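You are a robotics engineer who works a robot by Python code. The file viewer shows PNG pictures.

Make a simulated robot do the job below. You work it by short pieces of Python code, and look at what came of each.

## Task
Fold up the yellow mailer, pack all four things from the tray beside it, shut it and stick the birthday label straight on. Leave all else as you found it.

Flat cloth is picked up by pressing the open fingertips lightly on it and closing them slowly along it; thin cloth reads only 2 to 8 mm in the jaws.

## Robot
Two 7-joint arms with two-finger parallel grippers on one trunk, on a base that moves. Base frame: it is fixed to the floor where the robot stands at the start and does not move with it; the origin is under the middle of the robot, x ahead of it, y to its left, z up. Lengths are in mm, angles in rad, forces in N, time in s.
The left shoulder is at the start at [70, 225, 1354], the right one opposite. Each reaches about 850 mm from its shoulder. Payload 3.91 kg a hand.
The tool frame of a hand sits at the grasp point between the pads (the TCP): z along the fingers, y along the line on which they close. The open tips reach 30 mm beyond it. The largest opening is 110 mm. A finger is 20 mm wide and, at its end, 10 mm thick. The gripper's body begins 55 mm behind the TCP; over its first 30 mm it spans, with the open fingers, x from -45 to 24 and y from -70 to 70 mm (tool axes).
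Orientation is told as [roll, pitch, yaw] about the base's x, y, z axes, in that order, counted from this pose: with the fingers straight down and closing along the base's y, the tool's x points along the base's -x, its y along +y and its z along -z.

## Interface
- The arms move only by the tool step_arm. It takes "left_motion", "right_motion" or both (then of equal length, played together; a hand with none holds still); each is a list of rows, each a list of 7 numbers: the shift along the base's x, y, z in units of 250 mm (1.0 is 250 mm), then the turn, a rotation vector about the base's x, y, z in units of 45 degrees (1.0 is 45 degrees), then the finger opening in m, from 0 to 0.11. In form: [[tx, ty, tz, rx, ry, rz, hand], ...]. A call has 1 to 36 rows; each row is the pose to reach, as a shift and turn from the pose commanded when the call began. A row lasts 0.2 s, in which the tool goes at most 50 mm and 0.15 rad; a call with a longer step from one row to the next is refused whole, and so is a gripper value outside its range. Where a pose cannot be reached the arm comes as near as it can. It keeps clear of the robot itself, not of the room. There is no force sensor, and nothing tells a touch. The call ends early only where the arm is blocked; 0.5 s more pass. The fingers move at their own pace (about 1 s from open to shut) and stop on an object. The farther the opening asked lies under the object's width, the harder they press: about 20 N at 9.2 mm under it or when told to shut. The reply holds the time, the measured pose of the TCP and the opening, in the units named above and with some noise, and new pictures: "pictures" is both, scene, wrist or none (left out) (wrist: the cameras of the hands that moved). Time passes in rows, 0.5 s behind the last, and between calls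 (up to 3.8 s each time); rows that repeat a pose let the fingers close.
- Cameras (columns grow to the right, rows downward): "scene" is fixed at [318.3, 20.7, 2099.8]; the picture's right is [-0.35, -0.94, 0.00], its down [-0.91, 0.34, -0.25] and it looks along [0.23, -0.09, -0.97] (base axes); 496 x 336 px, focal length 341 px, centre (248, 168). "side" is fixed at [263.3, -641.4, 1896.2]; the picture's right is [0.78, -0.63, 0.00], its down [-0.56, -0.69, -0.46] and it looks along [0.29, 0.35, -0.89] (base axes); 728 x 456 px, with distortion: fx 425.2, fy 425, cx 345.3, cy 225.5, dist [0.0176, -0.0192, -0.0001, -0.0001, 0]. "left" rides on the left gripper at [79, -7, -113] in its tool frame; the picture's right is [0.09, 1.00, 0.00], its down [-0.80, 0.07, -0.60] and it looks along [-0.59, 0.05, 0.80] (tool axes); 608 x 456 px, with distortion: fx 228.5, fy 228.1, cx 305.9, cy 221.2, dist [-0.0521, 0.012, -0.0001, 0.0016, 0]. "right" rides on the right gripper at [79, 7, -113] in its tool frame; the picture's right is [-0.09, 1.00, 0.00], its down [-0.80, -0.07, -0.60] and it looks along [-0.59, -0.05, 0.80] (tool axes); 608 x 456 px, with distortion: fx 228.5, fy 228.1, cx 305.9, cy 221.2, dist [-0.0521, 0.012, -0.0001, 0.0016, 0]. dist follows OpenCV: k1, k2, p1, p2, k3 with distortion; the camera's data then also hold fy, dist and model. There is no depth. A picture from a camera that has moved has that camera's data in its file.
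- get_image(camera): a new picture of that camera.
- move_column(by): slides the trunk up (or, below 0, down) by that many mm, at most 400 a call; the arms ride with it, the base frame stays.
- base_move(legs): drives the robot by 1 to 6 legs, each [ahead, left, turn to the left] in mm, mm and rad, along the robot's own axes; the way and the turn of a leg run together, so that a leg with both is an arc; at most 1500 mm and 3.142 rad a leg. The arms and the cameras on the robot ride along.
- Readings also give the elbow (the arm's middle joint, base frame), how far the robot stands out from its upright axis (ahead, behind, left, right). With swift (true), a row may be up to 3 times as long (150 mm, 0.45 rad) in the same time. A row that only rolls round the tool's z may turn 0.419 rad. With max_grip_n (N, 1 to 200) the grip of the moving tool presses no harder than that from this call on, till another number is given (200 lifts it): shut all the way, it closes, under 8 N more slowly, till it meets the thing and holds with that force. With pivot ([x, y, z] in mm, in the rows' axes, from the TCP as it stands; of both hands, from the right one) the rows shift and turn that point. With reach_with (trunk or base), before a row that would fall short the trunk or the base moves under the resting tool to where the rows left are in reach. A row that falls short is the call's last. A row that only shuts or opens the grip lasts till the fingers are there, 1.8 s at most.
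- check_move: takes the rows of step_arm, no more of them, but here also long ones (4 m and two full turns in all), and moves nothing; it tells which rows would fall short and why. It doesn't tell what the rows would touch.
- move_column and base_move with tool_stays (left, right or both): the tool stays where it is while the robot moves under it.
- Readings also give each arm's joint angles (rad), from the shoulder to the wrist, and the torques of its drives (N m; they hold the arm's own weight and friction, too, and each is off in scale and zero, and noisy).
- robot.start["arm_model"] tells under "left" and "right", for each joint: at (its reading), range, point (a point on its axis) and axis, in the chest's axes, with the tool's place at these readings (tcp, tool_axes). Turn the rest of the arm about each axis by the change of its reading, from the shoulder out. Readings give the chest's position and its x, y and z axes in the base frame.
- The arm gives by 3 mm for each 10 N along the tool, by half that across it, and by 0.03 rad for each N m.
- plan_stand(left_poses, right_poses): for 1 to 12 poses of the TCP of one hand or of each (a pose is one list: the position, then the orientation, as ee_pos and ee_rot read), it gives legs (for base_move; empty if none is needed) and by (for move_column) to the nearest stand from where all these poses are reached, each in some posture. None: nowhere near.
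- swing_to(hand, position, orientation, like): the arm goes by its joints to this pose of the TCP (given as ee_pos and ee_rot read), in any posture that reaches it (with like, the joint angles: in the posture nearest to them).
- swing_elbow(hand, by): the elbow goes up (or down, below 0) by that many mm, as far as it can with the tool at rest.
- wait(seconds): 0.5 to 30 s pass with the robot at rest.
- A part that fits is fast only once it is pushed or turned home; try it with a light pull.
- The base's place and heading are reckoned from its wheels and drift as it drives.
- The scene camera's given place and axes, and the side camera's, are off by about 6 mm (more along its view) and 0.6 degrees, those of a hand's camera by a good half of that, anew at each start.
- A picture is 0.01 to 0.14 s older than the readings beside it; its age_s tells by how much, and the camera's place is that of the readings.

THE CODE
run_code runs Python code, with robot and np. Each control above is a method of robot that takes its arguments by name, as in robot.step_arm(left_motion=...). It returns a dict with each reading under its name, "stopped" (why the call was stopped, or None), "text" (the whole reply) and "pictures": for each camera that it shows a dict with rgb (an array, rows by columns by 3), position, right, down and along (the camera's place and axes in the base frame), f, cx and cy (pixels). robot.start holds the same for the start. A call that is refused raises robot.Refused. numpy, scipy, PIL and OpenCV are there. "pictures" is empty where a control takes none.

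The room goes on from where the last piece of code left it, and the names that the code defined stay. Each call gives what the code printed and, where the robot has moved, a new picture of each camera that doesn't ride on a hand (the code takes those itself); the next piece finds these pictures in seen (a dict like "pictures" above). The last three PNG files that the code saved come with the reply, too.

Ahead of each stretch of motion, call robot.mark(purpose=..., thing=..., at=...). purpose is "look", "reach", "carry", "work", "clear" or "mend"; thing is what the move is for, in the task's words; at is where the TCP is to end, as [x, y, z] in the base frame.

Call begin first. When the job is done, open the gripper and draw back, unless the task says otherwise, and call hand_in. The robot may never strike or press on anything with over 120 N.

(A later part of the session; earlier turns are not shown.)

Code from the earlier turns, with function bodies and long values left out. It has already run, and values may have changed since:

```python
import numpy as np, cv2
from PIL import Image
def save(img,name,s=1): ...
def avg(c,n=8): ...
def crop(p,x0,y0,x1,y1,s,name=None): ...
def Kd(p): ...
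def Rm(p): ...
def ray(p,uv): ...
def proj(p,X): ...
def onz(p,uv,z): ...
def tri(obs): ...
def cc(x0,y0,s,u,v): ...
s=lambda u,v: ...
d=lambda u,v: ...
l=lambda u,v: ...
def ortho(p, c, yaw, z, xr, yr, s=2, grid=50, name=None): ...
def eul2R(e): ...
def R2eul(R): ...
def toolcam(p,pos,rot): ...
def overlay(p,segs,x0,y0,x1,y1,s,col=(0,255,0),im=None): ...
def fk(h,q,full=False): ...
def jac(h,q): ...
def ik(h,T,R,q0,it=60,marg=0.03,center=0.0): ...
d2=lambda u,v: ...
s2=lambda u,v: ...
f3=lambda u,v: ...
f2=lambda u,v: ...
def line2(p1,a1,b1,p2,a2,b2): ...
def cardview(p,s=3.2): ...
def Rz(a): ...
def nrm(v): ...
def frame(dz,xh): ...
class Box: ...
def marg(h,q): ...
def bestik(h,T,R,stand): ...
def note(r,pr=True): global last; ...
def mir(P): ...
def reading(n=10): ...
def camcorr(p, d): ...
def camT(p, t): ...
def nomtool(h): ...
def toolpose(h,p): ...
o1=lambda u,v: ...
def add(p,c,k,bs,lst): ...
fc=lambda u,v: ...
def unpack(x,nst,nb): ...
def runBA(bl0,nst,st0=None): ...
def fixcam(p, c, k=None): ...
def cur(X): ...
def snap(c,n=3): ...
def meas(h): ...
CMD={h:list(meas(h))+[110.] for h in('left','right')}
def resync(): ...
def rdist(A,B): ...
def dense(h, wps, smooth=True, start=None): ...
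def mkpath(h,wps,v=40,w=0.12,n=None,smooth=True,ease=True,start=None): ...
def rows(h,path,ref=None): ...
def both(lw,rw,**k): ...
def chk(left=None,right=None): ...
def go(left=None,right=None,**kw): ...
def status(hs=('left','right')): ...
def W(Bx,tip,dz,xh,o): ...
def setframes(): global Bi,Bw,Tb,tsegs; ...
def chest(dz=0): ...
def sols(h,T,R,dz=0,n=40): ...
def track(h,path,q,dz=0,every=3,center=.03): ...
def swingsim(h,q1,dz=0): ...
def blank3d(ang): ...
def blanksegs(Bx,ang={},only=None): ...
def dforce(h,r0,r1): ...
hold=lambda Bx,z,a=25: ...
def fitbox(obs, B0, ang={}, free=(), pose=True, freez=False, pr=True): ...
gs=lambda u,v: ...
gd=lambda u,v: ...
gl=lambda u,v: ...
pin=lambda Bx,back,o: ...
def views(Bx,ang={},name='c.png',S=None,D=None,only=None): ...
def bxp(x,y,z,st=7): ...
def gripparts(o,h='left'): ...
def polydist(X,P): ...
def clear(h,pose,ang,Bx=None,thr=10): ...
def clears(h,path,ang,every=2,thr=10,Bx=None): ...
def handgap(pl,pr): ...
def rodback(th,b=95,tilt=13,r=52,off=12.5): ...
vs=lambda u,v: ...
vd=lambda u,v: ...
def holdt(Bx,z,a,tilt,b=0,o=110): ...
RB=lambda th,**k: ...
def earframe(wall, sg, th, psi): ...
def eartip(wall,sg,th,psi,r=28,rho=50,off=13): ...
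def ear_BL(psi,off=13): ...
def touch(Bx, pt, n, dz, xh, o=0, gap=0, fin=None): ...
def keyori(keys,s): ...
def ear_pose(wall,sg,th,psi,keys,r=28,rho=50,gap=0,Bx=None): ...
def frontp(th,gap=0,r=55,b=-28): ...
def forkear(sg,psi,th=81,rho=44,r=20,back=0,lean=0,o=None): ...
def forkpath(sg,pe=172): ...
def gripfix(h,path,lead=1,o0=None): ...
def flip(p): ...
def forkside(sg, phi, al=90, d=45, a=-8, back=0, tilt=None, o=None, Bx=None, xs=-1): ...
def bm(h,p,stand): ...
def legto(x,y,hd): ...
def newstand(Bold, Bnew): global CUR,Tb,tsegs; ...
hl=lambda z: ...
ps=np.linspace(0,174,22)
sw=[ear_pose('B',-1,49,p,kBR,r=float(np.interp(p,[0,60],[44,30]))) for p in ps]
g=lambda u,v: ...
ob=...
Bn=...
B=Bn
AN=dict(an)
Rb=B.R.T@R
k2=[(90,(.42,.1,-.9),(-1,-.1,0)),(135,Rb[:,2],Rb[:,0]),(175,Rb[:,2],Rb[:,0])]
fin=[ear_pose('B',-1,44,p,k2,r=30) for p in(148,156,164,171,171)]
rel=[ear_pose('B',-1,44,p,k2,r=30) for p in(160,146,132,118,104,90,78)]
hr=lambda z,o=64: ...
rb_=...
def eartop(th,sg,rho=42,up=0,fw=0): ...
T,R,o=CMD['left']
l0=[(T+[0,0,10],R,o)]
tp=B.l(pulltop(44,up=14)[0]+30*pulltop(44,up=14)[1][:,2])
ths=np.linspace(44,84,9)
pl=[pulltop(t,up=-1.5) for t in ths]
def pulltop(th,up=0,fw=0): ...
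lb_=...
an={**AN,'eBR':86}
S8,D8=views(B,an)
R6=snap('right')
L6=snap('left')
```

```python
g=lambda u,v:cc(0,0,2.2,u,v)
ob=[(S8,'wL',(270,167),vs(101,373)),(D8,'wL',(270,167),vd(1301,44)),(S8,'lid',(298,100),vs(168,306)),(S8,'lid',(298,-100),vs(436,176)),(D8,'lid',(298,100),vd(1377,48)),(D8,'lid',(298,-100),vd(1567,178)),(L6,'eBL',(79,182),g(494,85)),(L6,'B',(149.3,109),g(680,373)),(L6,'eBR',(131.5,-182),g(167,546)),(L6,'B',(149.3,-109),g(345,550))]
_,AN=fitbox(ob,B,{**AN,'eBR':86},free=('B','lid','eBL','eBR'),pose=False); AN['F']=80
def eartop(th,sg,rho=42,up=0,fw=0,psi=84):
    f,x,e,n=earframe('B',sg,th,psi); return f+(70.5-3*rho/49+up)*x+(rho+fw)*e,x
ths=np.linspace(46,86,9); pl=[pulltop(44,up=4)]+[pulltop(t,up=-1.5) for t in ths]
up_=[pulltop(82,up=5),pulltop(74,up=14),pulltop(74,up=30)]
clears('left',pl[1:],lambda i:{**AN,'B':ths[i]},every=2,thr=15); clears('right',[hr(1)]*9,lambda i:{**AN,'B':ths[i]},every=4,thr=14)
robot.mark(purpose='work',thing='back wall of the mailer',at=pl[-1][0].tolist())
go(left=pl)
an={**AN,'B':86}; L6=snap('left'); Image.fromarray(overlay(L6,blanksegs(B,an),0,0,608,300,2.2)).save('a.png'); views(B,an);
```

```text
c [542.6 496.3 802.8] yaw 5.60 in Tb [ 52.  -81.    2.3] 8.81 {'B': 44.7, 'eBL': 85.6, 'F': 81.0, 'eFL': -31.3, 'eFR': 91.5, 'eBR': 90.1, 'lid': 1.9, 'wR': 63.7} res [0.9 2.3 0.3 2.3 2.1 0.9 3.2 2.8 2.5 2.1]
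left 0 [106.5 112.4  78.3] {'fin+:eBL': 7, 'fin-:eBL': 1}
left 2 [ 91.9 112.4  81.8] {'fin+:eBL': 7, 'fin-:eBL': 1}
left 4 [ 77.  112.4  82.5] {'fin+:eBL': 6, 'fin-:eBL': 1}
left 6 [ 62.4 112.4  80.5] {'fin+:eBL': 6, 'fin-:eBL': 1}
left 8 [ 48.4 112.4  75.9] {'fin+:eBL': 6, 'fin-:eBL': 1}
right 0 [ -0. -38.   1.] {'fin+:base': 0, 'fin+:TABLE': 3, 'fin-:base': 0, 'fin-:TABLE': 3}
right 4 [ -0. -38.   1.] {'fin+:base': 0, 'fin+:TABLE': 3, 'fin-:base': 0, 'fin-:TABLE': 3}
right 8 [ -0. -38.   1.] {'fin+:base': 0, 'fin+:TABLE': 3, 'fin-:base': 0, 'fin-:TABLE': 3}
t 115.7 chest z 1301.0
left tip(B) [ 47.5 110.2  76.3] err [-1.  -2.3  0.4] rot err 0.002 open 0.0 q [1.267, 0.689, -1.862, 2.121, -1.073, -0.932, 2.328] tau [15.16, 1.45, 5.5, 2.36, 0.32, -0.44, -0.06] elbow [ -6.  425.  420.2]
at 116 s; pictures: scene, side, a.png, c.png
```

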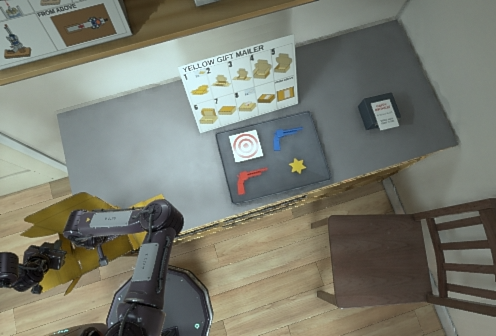

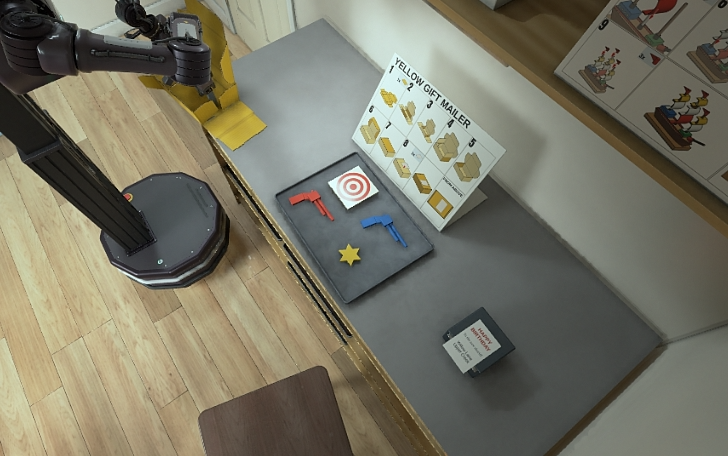

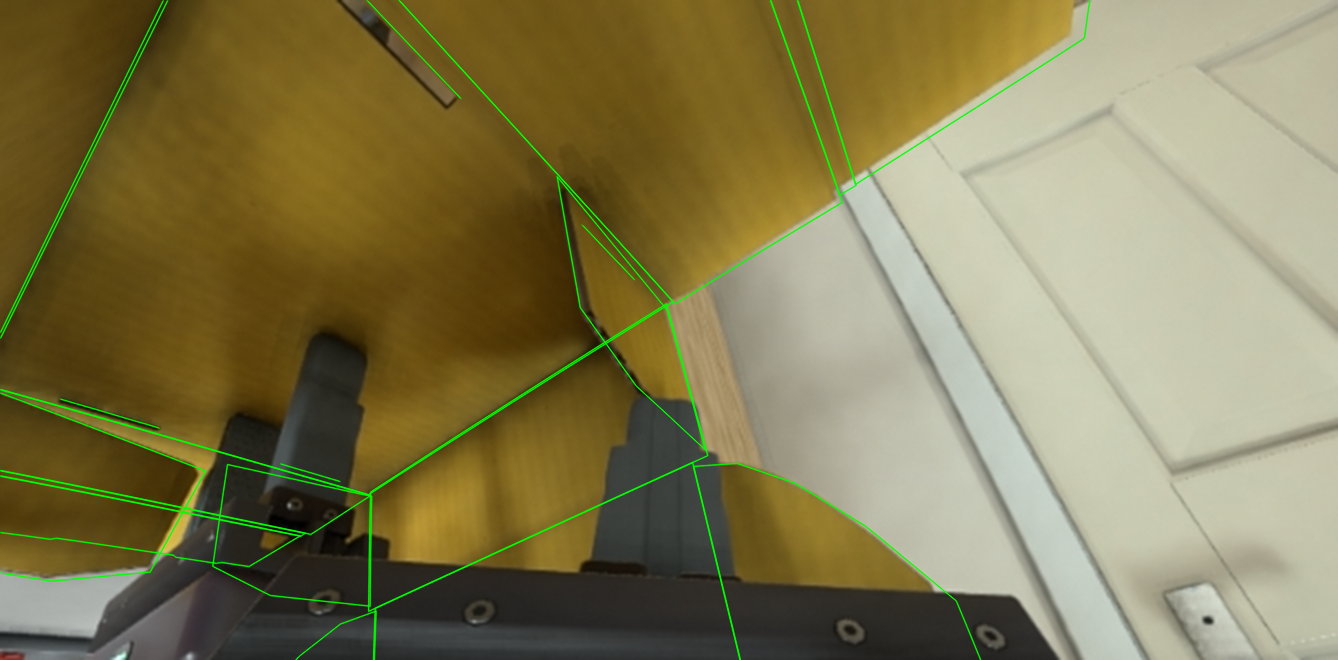

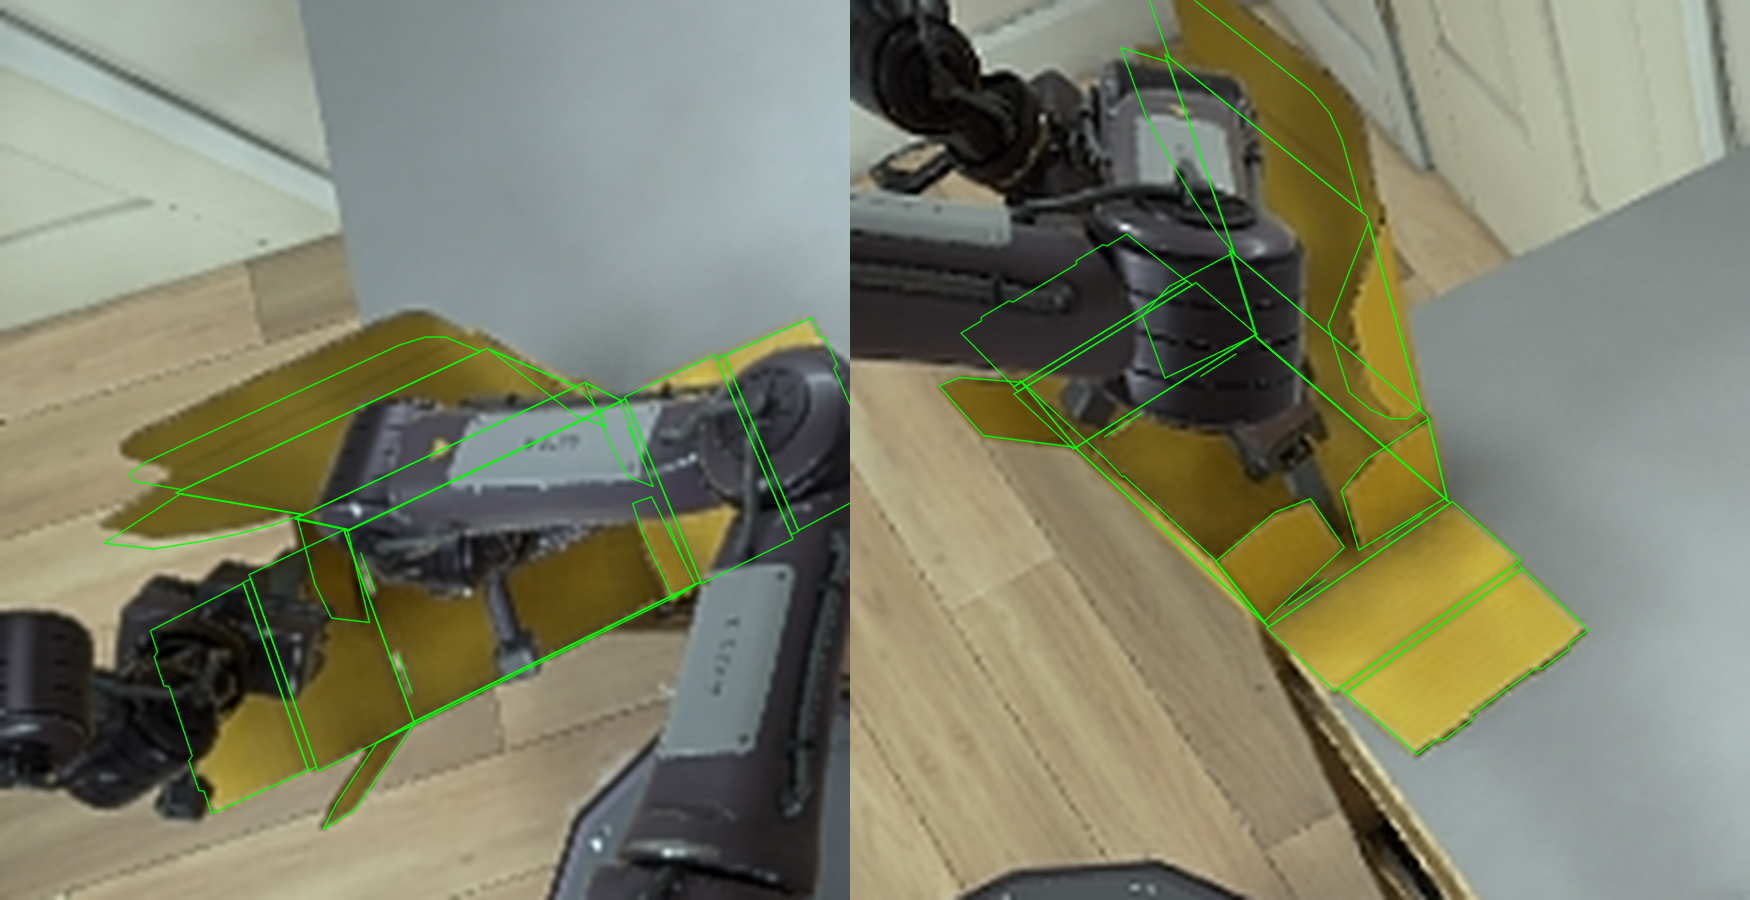

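```python
import inspect
names=[k for k,v in globals().items() if callable(v) and getattr(v,'__module__',None) in ('__main__',None,'builtins') and not k.startswith('_')]
print(names)
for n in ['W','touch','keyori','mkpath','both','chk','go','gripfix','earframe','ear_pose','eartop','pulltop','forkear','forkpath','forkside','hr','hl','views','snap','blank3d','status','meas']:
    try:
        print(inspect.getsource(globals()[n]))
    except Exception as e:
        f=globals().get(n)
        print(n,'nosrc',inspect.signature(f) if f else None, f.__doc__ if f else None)
print(AN)
views(B,AN)
```

```text
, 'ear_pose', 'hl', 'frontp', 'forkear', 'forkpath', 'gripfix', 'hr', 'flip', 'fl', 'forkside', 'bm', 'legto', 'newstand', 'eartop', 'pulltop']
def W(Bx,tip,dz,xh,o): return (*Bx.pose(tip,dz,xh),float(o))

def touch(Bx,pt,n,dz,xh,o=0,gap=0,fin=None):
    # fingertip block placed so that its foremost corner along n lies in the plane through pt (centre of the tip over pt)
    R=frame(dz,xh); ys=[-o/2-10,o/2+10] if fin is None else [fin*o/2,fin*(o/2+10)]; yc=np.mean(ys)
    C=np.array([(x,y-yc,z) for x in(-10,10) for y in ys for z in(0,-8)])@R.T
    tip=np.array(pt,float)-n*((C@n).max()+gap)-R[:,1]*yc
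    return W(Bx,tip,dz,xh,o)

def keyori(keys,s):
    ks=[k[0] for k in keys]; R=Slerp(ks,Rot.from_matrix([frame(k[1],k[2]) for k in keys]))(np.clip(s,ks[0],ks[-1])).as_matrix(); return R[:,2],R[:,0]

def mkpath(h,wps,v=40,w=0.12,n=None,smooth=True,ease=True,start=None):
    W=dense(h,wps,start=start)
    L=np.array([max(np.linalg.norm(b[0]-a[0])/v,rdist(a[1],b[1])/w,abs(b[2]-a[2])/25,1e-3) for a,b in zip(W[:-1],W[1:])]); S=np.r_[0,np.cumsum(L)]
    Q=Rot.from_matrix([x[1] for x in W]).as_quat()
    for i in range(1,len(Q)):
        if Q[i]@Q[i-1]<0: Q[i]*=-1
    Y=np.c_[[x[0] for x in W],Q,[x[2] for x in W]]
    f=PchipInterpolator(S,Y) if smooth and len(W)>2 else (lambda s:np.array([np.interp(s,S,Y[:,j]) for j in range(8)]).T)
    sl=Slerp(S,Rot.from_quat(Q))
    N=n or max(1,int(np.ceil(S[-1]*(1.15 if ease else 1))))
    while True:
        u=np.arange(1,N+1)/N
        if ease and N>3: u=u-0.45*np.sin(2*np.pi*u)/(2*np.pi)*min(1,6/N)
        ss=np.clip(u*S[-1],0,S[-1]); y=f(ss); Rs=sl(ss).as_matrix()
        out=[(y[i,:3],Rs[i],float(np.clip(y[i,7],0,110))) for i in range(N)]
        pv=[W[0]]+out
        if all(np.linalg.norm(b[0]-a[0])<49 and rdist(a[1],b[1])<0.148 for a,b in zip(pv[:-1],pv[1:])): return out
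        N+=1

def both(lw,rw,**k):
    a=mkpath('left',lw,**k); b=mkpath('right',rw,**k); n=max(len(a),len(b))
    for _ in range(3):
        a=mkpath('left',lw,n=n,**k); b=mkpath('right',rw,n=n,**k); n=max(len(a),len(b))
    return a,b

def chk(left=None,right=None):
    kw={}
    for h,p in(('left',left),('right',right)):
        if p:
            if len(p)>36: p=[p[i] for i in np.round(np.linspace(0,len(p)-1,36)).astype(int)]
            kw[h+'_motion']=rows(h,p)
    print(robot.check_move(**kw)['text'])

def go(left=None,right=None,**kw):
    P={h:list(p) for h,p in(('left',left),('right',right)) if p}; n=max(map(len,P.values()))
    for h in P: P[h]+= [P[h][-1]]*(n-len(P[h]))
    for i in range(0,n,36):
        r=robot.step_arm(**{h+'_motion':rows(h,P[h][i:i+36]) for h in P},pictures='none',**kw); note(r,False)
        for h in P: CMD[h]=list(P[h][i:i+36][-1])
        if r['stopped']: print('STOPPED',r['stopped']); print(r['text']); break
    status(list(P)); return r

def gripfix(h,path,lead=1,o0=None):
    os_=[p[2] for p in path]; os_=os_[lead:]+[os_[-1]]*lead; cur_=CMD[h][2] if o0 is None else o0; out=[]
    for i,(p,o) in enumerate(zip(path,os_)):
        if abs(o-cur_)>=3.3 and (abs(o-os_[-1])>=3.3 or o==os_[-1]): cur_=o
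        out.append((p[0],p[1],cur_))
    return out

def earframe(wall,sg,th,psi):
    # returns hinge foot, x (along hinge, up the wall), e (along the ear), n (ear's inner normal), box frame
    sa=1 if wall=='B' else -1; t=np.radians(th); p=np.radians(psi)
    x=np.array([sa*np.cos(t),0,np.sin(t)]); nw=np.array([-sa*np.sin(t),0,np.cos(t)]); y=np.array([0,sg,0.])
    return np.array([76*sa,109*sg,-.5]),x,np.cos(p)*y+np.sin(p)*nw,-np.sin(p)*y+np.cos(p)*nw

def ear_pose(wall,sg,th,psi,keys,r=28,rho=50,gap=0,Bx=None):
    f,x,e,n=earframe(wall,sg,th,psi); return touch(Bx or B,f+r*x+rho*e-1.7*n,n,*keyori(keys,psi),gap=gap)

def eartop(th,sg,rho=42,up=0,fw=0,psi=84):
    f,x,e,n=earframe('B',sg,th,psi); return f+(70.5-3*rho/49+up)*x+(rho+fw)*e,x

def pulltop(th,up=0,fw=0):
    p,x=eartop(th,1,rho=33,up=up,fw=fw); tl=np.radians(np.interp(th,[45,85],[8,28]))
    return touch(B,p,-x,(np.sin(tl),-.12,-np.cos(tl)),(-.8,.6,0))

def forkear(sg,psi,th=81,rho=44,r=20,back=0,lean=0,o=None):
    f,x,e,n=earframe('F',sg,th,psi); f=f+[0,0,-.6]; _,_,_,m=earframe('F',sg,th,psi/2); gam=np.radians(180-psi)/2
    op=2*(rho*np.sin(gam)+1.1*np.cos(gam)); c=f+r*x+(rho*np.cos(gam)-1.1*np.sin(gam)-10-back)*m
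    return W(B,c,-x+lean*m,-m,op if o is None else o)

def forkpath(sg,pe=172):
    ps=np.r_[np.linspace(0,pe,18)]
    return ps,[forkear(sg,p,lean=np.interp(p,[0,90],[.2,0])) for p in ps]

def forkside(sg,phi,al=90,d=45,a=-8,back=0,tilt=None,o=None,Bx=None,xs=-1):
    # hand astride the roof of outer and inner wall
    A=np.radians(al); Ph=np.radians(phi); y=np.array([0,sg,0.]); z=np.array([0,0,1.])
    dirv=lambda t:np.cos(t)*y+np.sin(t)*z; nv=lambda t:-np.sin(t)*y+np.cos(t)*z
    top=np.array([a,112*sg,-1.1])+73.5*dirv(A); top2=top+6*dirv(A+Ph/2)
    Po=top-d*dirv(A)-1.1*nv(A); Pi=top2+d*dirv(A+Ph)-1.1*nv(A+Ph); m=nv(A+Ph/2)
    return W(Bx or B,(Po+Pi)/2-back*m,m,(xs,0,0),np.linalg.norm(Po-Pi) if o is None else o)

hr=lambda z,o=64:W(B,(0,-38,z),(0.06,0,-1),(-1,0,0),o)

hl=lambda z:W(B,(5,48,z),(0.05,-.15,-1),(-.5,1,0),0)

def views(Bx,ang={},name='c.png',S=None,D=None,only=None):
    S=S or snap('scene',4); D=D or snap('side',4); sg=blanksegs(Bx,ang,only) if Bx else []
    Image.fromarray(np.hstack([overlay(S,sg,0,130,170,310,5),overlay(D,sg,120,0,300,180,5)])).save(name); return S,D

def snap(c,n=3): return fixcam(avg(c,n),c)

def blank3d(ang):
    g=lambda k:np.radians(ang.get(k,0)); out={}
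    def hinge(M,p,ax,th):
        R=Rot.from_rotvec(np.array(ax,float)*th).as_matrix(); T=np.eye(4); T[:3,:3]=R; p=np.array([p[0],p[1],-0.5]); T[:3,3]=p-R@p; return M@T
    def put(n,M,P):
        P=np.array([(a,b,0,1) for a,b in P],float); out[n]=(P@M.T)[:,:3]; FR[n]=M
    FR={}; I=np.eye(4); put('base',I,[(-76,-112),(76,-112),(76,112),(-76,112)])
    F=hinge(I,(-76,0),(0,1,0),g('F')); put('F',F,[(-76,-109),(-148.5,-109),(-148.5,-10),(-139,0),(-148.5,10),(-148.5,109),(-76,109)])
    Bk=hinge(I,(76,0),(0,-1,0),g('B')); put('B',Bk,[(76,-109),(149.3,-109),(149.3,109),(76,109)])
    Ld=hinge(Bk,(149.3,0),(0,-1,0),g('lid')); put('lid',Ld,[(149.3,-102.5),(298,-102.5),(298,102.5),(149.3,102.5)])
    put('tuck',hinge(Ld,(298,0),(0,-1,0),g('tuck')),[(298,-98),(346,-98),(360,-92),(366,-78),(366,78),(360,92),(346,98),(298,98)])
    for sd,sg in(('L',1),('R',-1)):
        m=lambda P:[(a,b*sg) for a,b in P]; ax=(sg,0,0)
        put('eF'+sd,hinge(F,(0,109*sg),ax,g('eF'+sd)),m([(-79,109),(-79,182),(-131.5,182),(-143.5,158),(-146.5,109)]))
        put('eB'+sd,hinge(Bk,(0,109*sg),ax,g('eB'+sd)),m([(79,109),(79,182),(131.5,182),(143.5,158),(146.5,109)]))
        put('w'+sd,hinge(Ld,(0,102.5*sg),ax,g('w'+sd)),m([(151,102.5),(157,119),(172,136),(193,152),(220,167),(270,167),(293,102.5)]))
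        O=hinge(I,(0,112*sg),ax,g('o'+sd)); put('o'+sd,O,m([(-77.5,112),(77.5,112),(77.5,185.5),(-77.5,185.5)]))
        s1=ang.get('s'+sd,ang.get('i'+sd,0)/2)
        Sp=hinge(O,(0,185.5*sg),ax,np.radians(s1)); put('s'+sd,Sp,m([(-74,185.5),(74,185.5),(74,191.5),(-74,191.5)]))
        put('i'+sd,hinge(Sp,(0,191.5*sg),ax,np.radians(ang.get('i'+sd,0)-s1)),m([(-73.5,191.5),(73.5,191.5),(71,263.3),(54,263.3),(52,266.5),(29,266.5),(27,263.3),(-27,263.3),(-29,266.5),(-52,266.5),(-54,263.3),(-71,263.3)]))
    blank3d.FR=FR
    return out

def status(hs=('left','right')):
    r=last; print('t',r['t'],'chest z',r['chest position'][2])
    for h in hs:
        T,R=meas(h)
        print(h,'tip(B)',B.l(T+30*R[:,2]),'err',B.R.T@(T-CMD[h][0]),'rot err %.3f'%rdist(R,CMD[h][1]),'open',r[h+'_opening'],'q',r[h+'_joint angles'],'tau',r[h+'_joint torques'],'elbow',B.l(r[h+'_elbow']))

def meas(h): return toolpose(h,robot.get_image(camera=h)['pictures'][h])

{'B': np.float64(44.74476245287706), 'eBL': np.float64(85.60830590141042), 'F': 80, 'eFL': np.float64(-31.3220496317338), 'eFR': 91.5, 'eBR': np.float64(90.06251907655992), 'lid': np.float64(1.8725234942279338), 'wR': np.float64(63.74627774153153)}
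at 116 s; pictures: c.png
```

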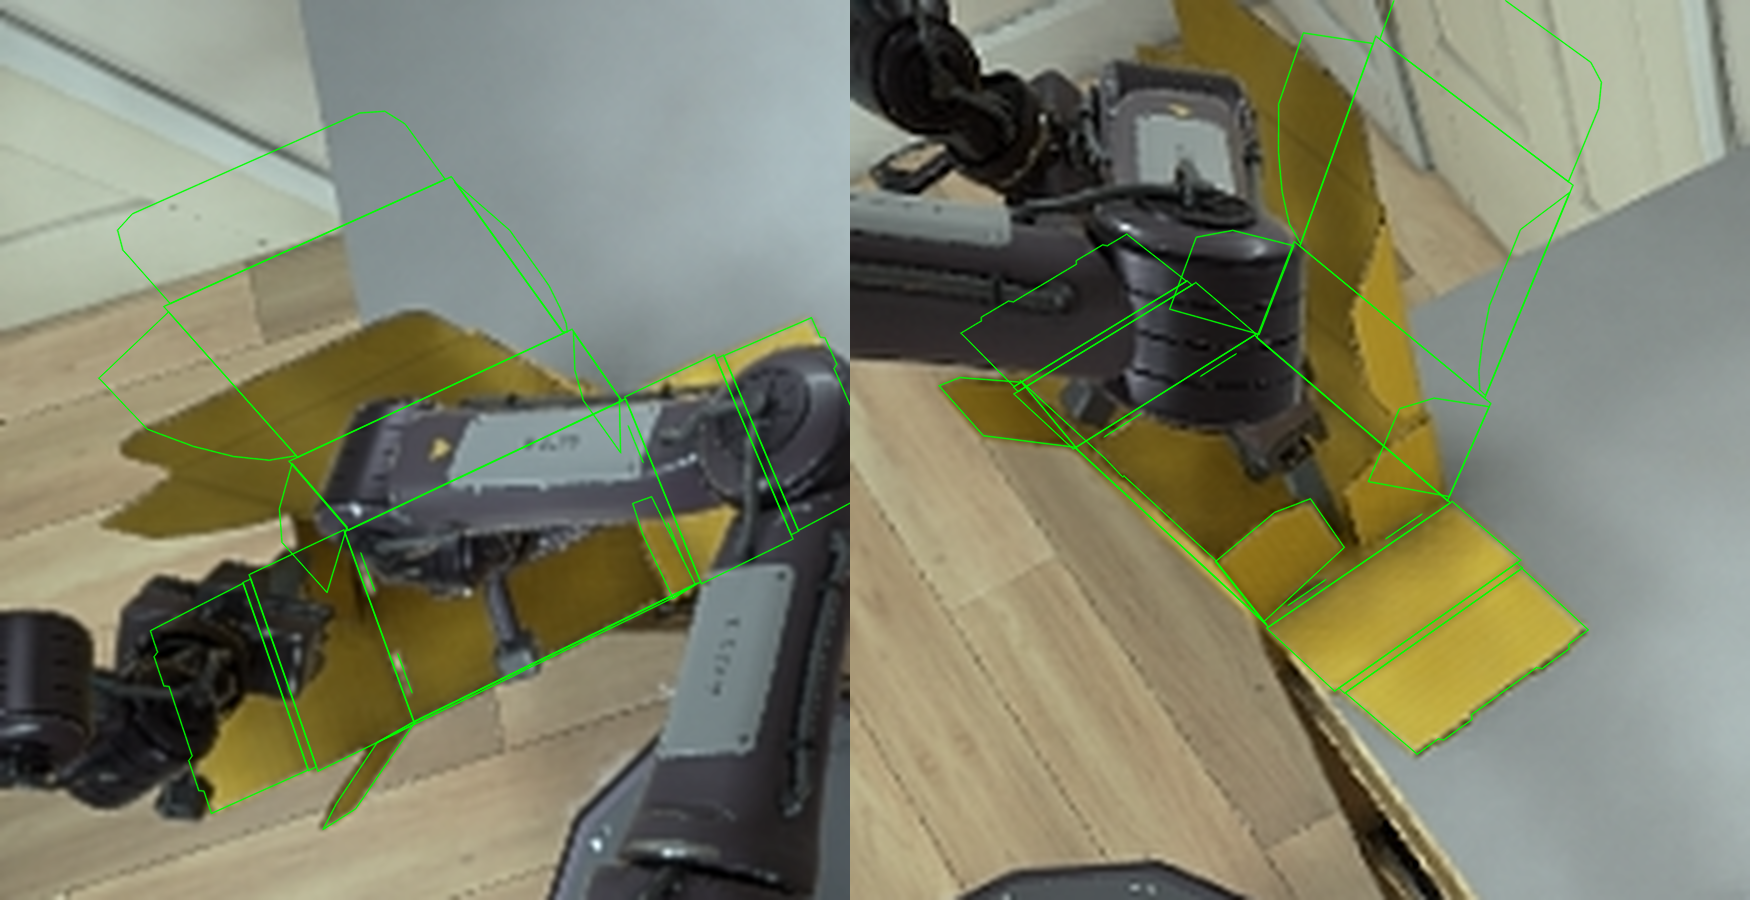

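```python
AN['B']=85
up_=[pulltop(82,up=5),pulltop(74,up=14),pulltop(74,up=28)]
def tipof(p): return B.l(p[0]+30*p[1][:,2]).round(1)
print([tipof(p) for p in up_])
ps,fp=forkpath(1,176)
print([ (round(a),tipof(p),round(p[2])) for a,p in zip(ps,fp)])
mid=[W(B,(-40,118,95),(.35,-.12,-1),(-.9,.45,0),40),W(B,(-120,115,88),(.35,-.05,-1),(-1,.25,0),80),forkear(1,10,back=52,r=45,lean=.2),forkear(1,10,back=38,r=22,lean=.2)]
pe=mkpath('left',up_+mid+[forkear(1,10,back=10,lean=.18)],v=30)
pf=mkpath('left',fp[2:],v=14,w=.09,start=pe[-1])
print(len(pe),len(pf))
q=track('left',pe+pf,last['left_joint angles'],every=3)
chk(left=pe+pf)
a2=dict(AN,B=66)
clears('left',pe,a2,every=1,thr=8)
print(min(handgap(p,CMD['right']) for p in pe+pf))
```

```text
[array([ 54.8, 112.4,  84.5]), array([ 69.5, 112.4,  96. ]), array([ 73.4, 112.4, 109.5])]
[(0, array([-90.1, 109. ,  16.9]), 88), (10, array([-86.1, 109.6,  17.5]), 88), (21, array([-82.2, 109.6,  18.2]), 87), (31, array([-78.4, 108.8,  18.8]), 85), (41, array([-74.9, 107.4,  19.3]), 83), (52, array([-71.8, 105.4,  19.8]), 80), (62, array([-69.2, 102.9,  20.2]), 77), (72, array([-67.1, 100.1,  20.6]), 72), (83, array([-65.6,  96.9,  20.8]), 67), (93, array([-64.7,  93.6,  20.9]), 62), (104, array([-64.5,  90.2,  21. ]), 56), (114, array([-65. ,  87. ,  20.9]), 50), (124, array([-66. ,  83.9,  20.7]), 43), (135, array([-67.6,  81.2,  20.5]), 36), (145, array([-69.7,  78.8,  20.1]), 29), (155, array([-72.2,  77. ,  19.7]), 21), (166, array([-75. ,  75.7,  19.3]), 13), (176, array([-78. ,  75.1,  18.8]), 5)]
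14 19
left 0 [1.23, 0.71, -1.72, 2.09, -1.17, -0.82, 2.31] err 0.0 marg 0.29 elbow [ -8.  433.9 415.3] w5 [ -1.2 154.6 355.4] w6 [-29.5 138.7 287.9]
left 3 [1.2, 0.71, -1.62, 2.13, -1.32, -0.75, 2.48] err 0.0 marg 0.14 elbow [ -9.8 434.3 410.4] w5 [ -5.7 150.5 377.8] w6 [-34.  139.6 309.2]
left 6 [1.11, 0.68, -1.72, 2.32, -1.39, -0.91, 2.88] err 9.2 marg 0.07 elbow [-16.8 428.  384.7] w5 [-82.5 151.3 356.8] w6 [-123.2  153.8  293.8]
left 9 [-0.2, 0.54, -0.84, 2.35, -1.04, -1.69, 1.99] err 0.0 marg 0.16 elbow [-274.8  441.7  235.1] w5 [-162.7  183.2  282.5] w6 [-206.2  122.2  279.1]
left 12 [0.22, 0.7, -1.31, 2.18, -0.67, -1.51, 2.12] err 0.0 marg 0.33 elbow [-172.6  460.4  262.5] w5 [-151.8  176.4  238.9] w6 [-192.3  116.1  220.3]
left 15 [-0.04, 0.63, -0.94, 2.17, -0.55, -1.47, 1.58] err 0.0 marg 0.35 elbow [-230.4  456.6  245.6] w5 [-130.6  189.   238.5] w6 [-144.8  116.   228.7]
left 18 [-0.19, 0.5, -0.72, 2.15, -0.58, -1.49, 1.17] err 0.0 marg 0.37 elbow [-274.9  431.1  229.5] w5 [-123.2  189.1  236.5] w6 [-124.6  114.2  233.3]
left 21 [-0.25, 0.34, -0.6, 2.1, -0.6, -1.57, 0.78] err 0.0 marg 0.41 elbow [-300.9  392.5  215.7] w5 [-114.2  177.1  233.9] w6 [-105.7  102.6  237.1]
left 24 [-0.23, 0.29, -0.61, 2.07, -0.56, -1.62, 0.47] err 0.0 marg 0.39 elbow [-299.3  376.4  210.5] w5 [-110.6  163.   232.5] w6 [-99.   89.2 238.2]
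left 27 [-0.21, 0.29, -0.65, 2.06, -0.53, -1.63, 0.23] err 0.0 marg 0.38 elbow [-293.1  375.6  209.5] w5 [-113.   154.9  231.7] w6 [-102.2   81.   237.7]
left 30 [-0.2, 0.3, -0.69, 2.06, -0.51, -1.63, 0.03] err 0.0 marg 0.38 elbow [-289.1  378.1  209.8] w5 [-117.9  150.3  230.9] w6 [-108.    76.3  236.8]
left 32 [-0.19, 0.31, -0.71, 2.06, -0.49, -1.63, -0.1] err 0.0 marg 0.38 elbow [-287.6  381.   210.5] w5 [-121.7  149.2  230.4] w6 [-112.4   75.1  236.1]
left hand would fall short: row 7, 8, 9, 10, 11, 12, 13, 14, 15, 16 (row 7: joint 5, 7 at its end (1 is at the shoulder); short by 12.0 mm and 0.017 rad; another posture of the arm reaches the last pose; with reach_with the robot looks for a place from which the rows are in reach)
left 0 [ 61.8 112.5  89.5] {'fin+:eBL': 7, 'fin-:eBL': 4}
left 10 [-140.5  114.1   43.3] {'fin+:eFL': 5}
left 11 [-135.2  113.8   21. ] {'fin+:eFL': 5}
left 12 [-117.3  112.4   13.6] {'fin+:eFL': 0}
left 13 [-96.1 110.5  16. ] {'fin+:eFL': 0}
23.039396343746894
at 116 s; pictures: scene, side
```

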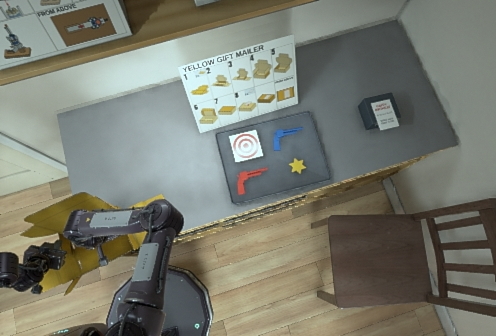

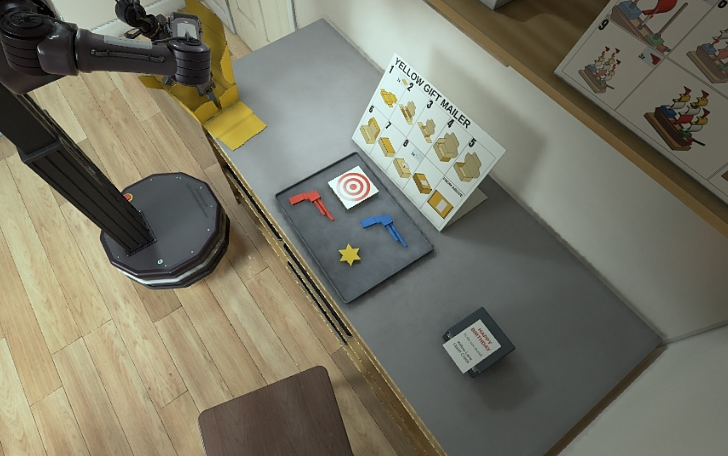

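```python
def chk2(left=None,right=None):
    kw={}
    for h,p in(('left',left),('right',right)):
        if p:
            if len(p)>36: p=[p[i] for i in np.round(np.linspace(0,len(p)-1,36)).astype(int)]
            kw[h+'_motion']=rows(h,p)
    return robot.check_move(**kw)['text']
cands={}
for yw in (20,35,50):
  for la in (.1,.35,.6):
    for lb in (-.35,-.12,.1):
        cd=lambda d:(-np.cos(np.radians(d)),np.sin(np.radians(d)),0)
        mid=[W(B,(-40,118,92),(la*.5+.15,lb,-1),cd(max(yw,40)),40),W(B,(-122,122,86),(la,lb,-1),cd(yw),84),W(B,(-142,122,50),(la*.5+.15,lb/2,-1),cd(yw/2+7),88),forkear(1,24,back=42,r=24,lean=.2)]
        pe=mkpath('left',up_+mid+[forkear(1,24,back=12,lean=.16)],v=30)
        pf=mkpath('left',fp[3:],v=14,w=.09,start=pe[-1])
        t=chk2(left=pe+pf); cands[(yw,la,lb)]=(pe,pf)
        print(yw,la,lb,len(pe),t[:150])
```

```text
20 0.1 -0.35 15 every row is in reach
20 0.1 -0.12 15 left hand would fall short: row 10, 11, 12, 13, 14, 15 (row 10: joint 5, 7 at its end (1 is at the shoulder); short by 14.0 mm and 0.07 rad; another p
20 0.1 0.1 15 left hand would fall short: row 8, 9, 10, 11, 12, 13, 14, 15, 16 (row 8: joint 5, 7 at its end (1 is at the shoulder); short by 20.0 mm and 0.087 rad;
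20 0.35 -0.35 14 every row is in reach
20 0.35 -0.12 14 left hand would fall short: row 8, 9, 10, 11, 12, 13, 14 (row 8: joint 5, 7 at its end (1 is at the shoulder); short by 16.0 mm and 0.07 rad; another 
20 0.35 0.1 14 left hand would fall short: row 7, 8, 9, 10, 11, 12, 13, 14, 15 (row 7: joint 5, 7 at its end (1 is at the shoulder); short by 22.0 mm and 0.052 rad; 
20 0.6 -0.35 15 left hand would fall short: row 19, 20, 21, 22, 23, 24, 25, 26, 27, 28, 29, 30, 31, 32, 33 (row 19: the arm would meet the robot's body; short by 4.0 
20 0.6 -0.12 14 left hand would fall short: row 7, 8, 9, 10, 11, 12, 13, 14 (row 7: joint 5, 7 at its end (1 is at the shoulder); short by 9.0 mm and 0.017 rad; anoth
20 0.6 0.1 14 left hand would fall short: row 6, 7, 8, 9, 10, 11, 12, 13, 14, 15 (row 6: joint 5, 7 at its end (1 is at the shoulder); short by 11.0 mm and 0.017 ra
35 0.1 -0.35 16 every row is in reach
35 0.1 -0.12 15 left hand would fall short: row 10, 11, 12, 13, 14, 15 (row 10: joint 5, 7 at its end (1 is at the shoulder); short by 8.0 mm and 0.035 rad; another p
35 0.1 0.1 16 left hand would fall short: row 9, 10, 11, 12, 13, 14, 15, 16, 17 (row 9: joint 5, 7 at its end (1 is at the shoulder); short by 29.0 mm and 0.052 rad
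35 0.35 -0.35 15 every row is in reach
35 0.35 -0.12 15 left hand would fall short: row 9, 10, 11, 12, 13, 14, 15 (row 9: joint 5, 7 at its end (1 is at the shoulder); short by 29.0 mm and 0.035 rad; anothe
35 0.35 0.1 16 left hand would fall short: row 7, 8, 9, 10, 11, 12, 13, 14, 15, 16, 17 (row 7: joint 5, 7 at its end (1 is at the shoulder); short by 8.0 mm and 0.01
35 0.6 -0.35 16 left hand would fall short: row 20, 21, 22, 23, 24, 25, 26, 27, 28, 29, 30, 31, 32, 33, 34 (row 20: the arm would meet the robot's body; short by 4.0 
35 0.6 -0.12 16 left hand would fall short: row 8, 9, 10, 11, 12, 13, 14, 15, 16 (row 8: joint 5, 7 at its end (1 is at the shoulder); short by 30.0 mm and 0.035 rad;
35 0.6 0.1 16 left hand would fall short: row 6, 7, 8, 9, 10, 11, 12, 13, 14, 15, 16, 17 (row 6: joint 5, 7 at its end (1 is at the shoulder); short by 7.0 mm and 0
50 0.1 -0.35 17 every row is in reach
50 0.1 -0.12 17 left hand would fall short: row 12, 13, 14, 15, 16, 17 (row 12: joint 5, 7 at its end (1 is at the shoulder); short by 11.0 mm and 0.105 rad; another 
50 0.1 0.1 18 left hand would fall short: row 11, 12, 13, 14, 15, 16, 17, 18, 19 (row 11: joint 5, 7 at its end (1 is at the shoulder); short by 17.0 mm and 0.122 r
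50 0.35 -0.35 18 every row is in reach
50 0.35 -0.12 18 left hand would fall short: row 10, 11, 12, 13, 14, 15, 16, 17, 18 (row 10: joint 5, 7 at its end (1 is at the shoulder); short by 16.0 mm and 0.035 r
50 0.35 0.1 18 left hand would fall short: row 8, 9, 10, 11, 12, 13, 14, 15, 16, 17, 18, 19 (row 8: joint 5, 7 at its end (1 is at the shoulder); short by 12.0 mm an
50 0.6 -0.35 18 left hand would fall short: row 22, 23, 24, 25, 26, 27, 28, 29, 30, 31, 32, 33, 34, 35, 36 (row 22: the arm would meet the robot's body; short by 4.0 
50 0.6 -0.12 18 left hand would fall short: row 8, 9, 10, 11, 12, 13, 14, 15, 16, 17, 18 (row 8: joint 5, 7 at its end (1 is at the shoulder); short by 22.0 mm and 0.
50 0.6 0.1 19 left hand would fall short: row 7, 8, 9, 10, 11, 12, 13, 14, 15, 16, 17, 18, 19 (row 7: joint 5, 7 at its end (1 is at the shoulder); short by 5.0 mm
at 116 s; pictures: scene, side
```

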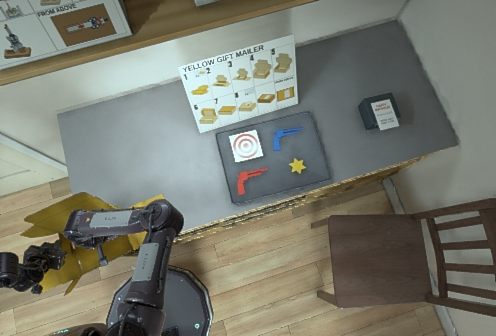

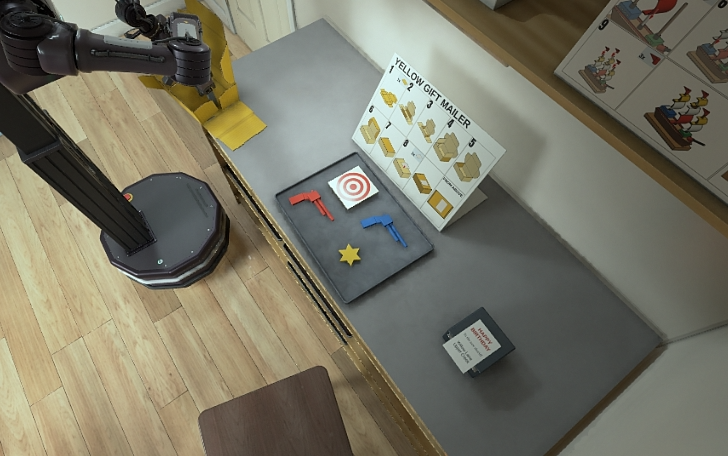

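```python
cd=lambda d:(-np.cos(np.radians(d)),np.sin(np.radians(d)),0)
yw,la,lb=22,.2,-.35
mid=[W(B,(-40,118,96),(la*.5+.15,lb,-1),cd(40),40),W(B,(-128,122,92),(la,lb,-1),cd(yw),84),W(B,(-153,122,56),(la*.5+.15,lb/2,-1),cd(yw/2+7),88),forkear(1,24,back=55,r=26,lean=.2)]
pe=mkpath('left',up_+mid+[forkear(1,24,back=14,lean=.16)],v=30)
pf=mkpath('left',fp[3:],v=14,w=.09,start=pe[-1])
clears('left',pe,a2,every=1,thr=8)
P=gripfix('left',pe+pf); P=P+[P[-1]]
print(len(P),[round(p[2]) for p in P]); t=chk2(left=P); print(t)
print(min(handgap(p,CMD['right']) for p in P))
if t.startswith('every'):
    robot.mark(purpose='work',thing='yellow mailer: left front ear',at=[float(x) for x in P[-1][0]])
    go(left=P)
    AN.update(B=66,eFL=174)
    S,D=views(B,AN)
    Lc=snap('left'); Rc_=snap('right')
    save(np.hstack([overlay(Lc,blanksegs(B,AN),0,0,608,456,1.5),overlay(Rc_,blanksegs(B,AN),0,0,608,456,1.5)]),'w.png')
```

```text
left 0 [ 61.9 112.5  89.5] {'fin+:eBL': 7, 'fin-:eBL': 4}
left 11 [-146.8  121.6   31.2] {'fin+:eFL': 4}
left 12 [-134.8  120.8   15.9] {'fin+:eFL': 0}
left 13 [-118.3  117.    15.8] {'fin+:eFL': 0}
left 14 [-94.5 112.3  16.2] {'fin+:eFL': 6}
34 [0, 0, 9, 21, 34, 48, 66, 81, 86, 86, 86, 86, 86, 86, 86, 86, 86, 81, 81, 75, 71, 66, 60, 55, 48, 42, 35, 29, 23, 17, 11, 5, 5, 5]
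every row is in reach
23.03220104805379
t 118.2 chest z 1300.7
left tip(B) [-138.2  121.2   87.7] err [-61.6  54.5  67.4] rot err 1.250 open 86.1 q [1.038, 0.873, -1.874, 2.494, -0.97, -0.995, 2.681] tau [9.67, 1.38, 4.5, 4.64, 0.44, -0.36, -0.02] elbow [-52.9 474.8 388.8]
at 118 s; pictures: scene, side, c.png, w.png
```

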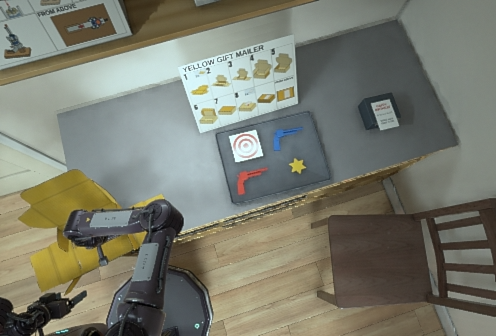

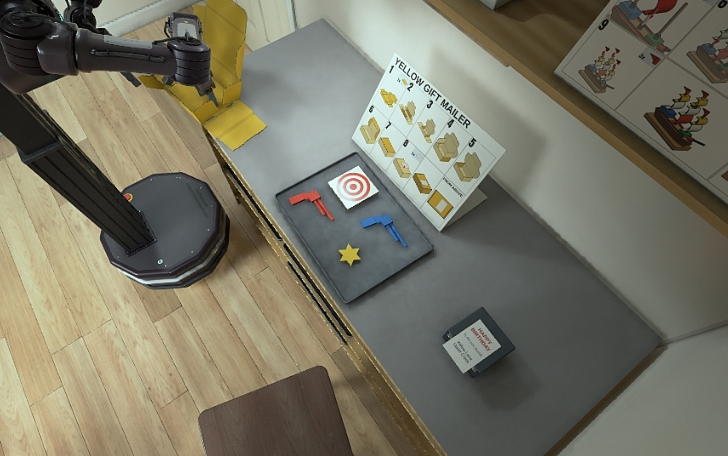

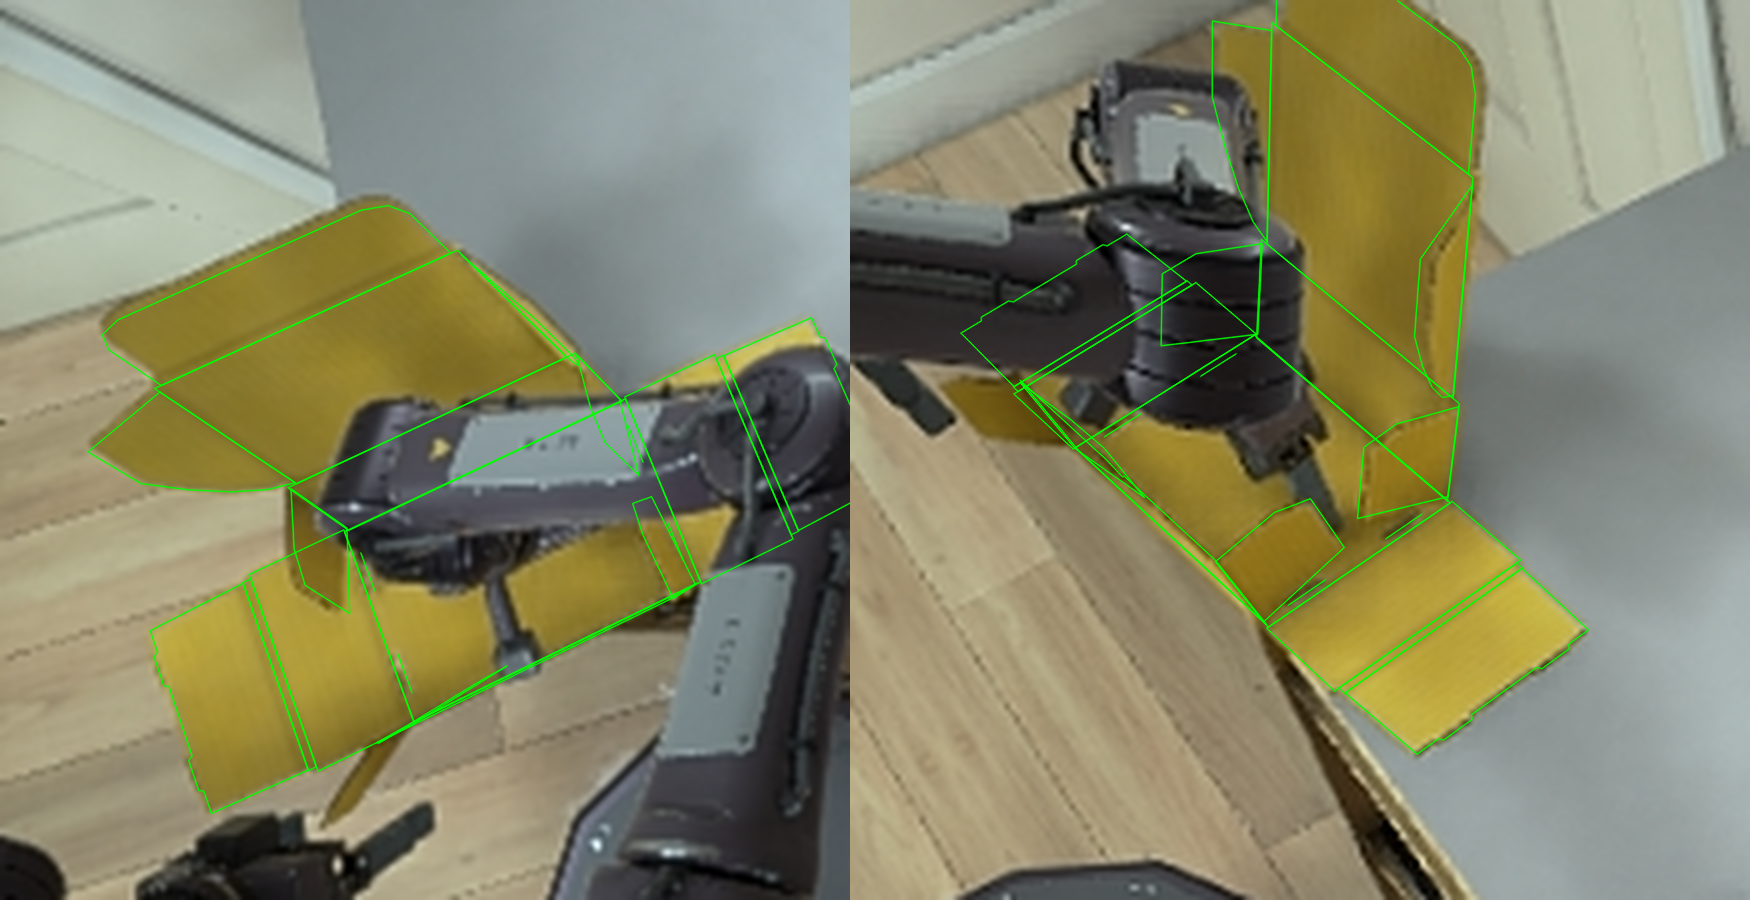

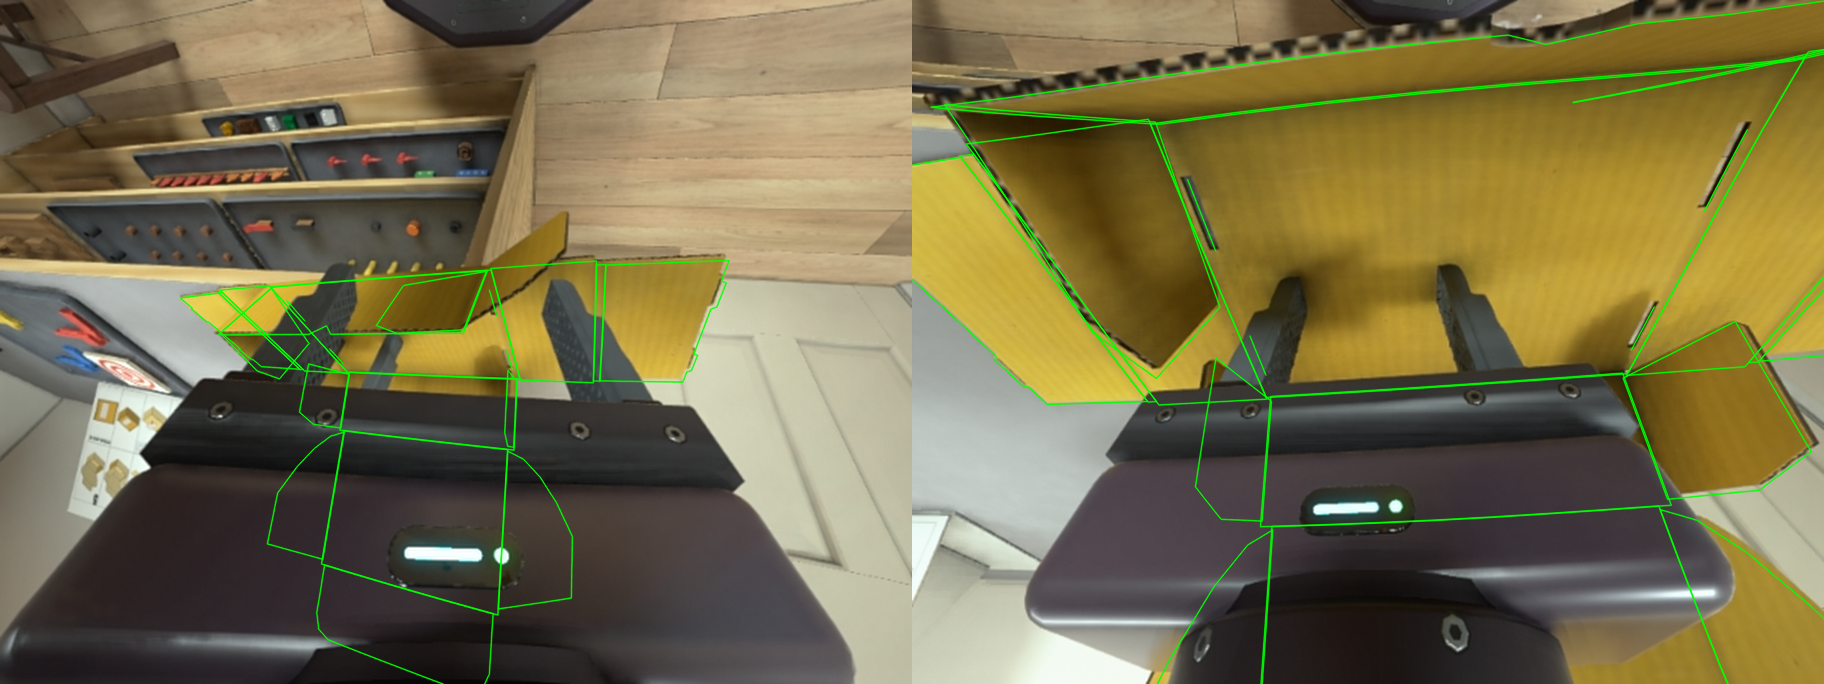

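```python
print(last['text']); print(last['stopped'])
AN['eFL']=-31; AN['B']=65
print([i for i,p in enumerate(P) if np.linalg.norm(p[0]-meas('left')[0])<25])
print([(i,tipof(p)) for i,p in enumerate(P[:16])])
```

```text
t: 118.2
left_ee_pos: [387.1, 610.5, 916.8]
left_ee_rot: [-0.205, -0.285, -0.208]
left_opening: 86.1
left_joint angles: [1.038, 0.873, -1.874, 2.494, -0.97, -0.995, 2.681]
left_joint torques: [9.67, 1.38, 4.5, 4.64, 0.44, -0.36, -0.02]
left_elbow: [443.7, 963.7, 1191.6]
left hand out of reach, approached as far as the arm can: row 10 (row 10: the arm would meet the robot's body; short by 3.0 mm and 0.017 rad)
right_ee_pos: [546.6, 457.1, 834.0]
right_ee_rot: [0.0, -0.056, 0.098]
right_opening: 63.1
right_joint angles: [1.206, 0.403, -1.826, 1.674, -1.171, -0.424, 2.623]
right_joint torques: [10.37, -0.04, 3.15, 1.84, 0.86, -0.27, 0.02]
right_elbow: [470.3, 193.6, 1196.2]
left joints allow a turn about the tool's z of: [6.109, -0.349]
trunk travel left (down, up): [-798.0, 142.0]
robot x, y, heading: [163.4, 541.9, -0.082]
stands out: [462.0, 265.0, 514.0, 394.0]
chest position: [166.2, 543.4, 1300.7]
chest axes: [[0.9967, -0.0814, -0.0019], [0.0814, 0.9967, -0.0001], [0.0019, -0.0001, 1.0]]
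None
[8, 9]
[(0, array([ 61.9, 112.5,  89.5])), (1, array([ 72.9, 112.4, 107.2])), (2, array([ 67.1, 112.2, 108.5])), (3, array([ 45.1, 113.2, 105.4])), (4, array([ 11.7, 115.2, 101. ])), (5, array([-25.2, 117.3,  97.1])), (6, array([-56.8, 119.4,  95.2])), (7, array([-89.1, 121.3,  94.2])), (8, array([-117.9,  122.1,   93. ])), (9, array([-139.6,  122.6,   84.1])), (10, array([-152.9,  122. ,   58.2])), (11, array([-146.8,  121.6,   31.2])), (12, array([-134.8,  120.8,   15.9])), (13, array([-118.3,  117. ,   15.8])), (14, array([-94.5, 112.3,  16.2])), (15, array([-83.1, 110. ,  18. ]))]
at 118 s; pictures: none, as the robot has not moved
```

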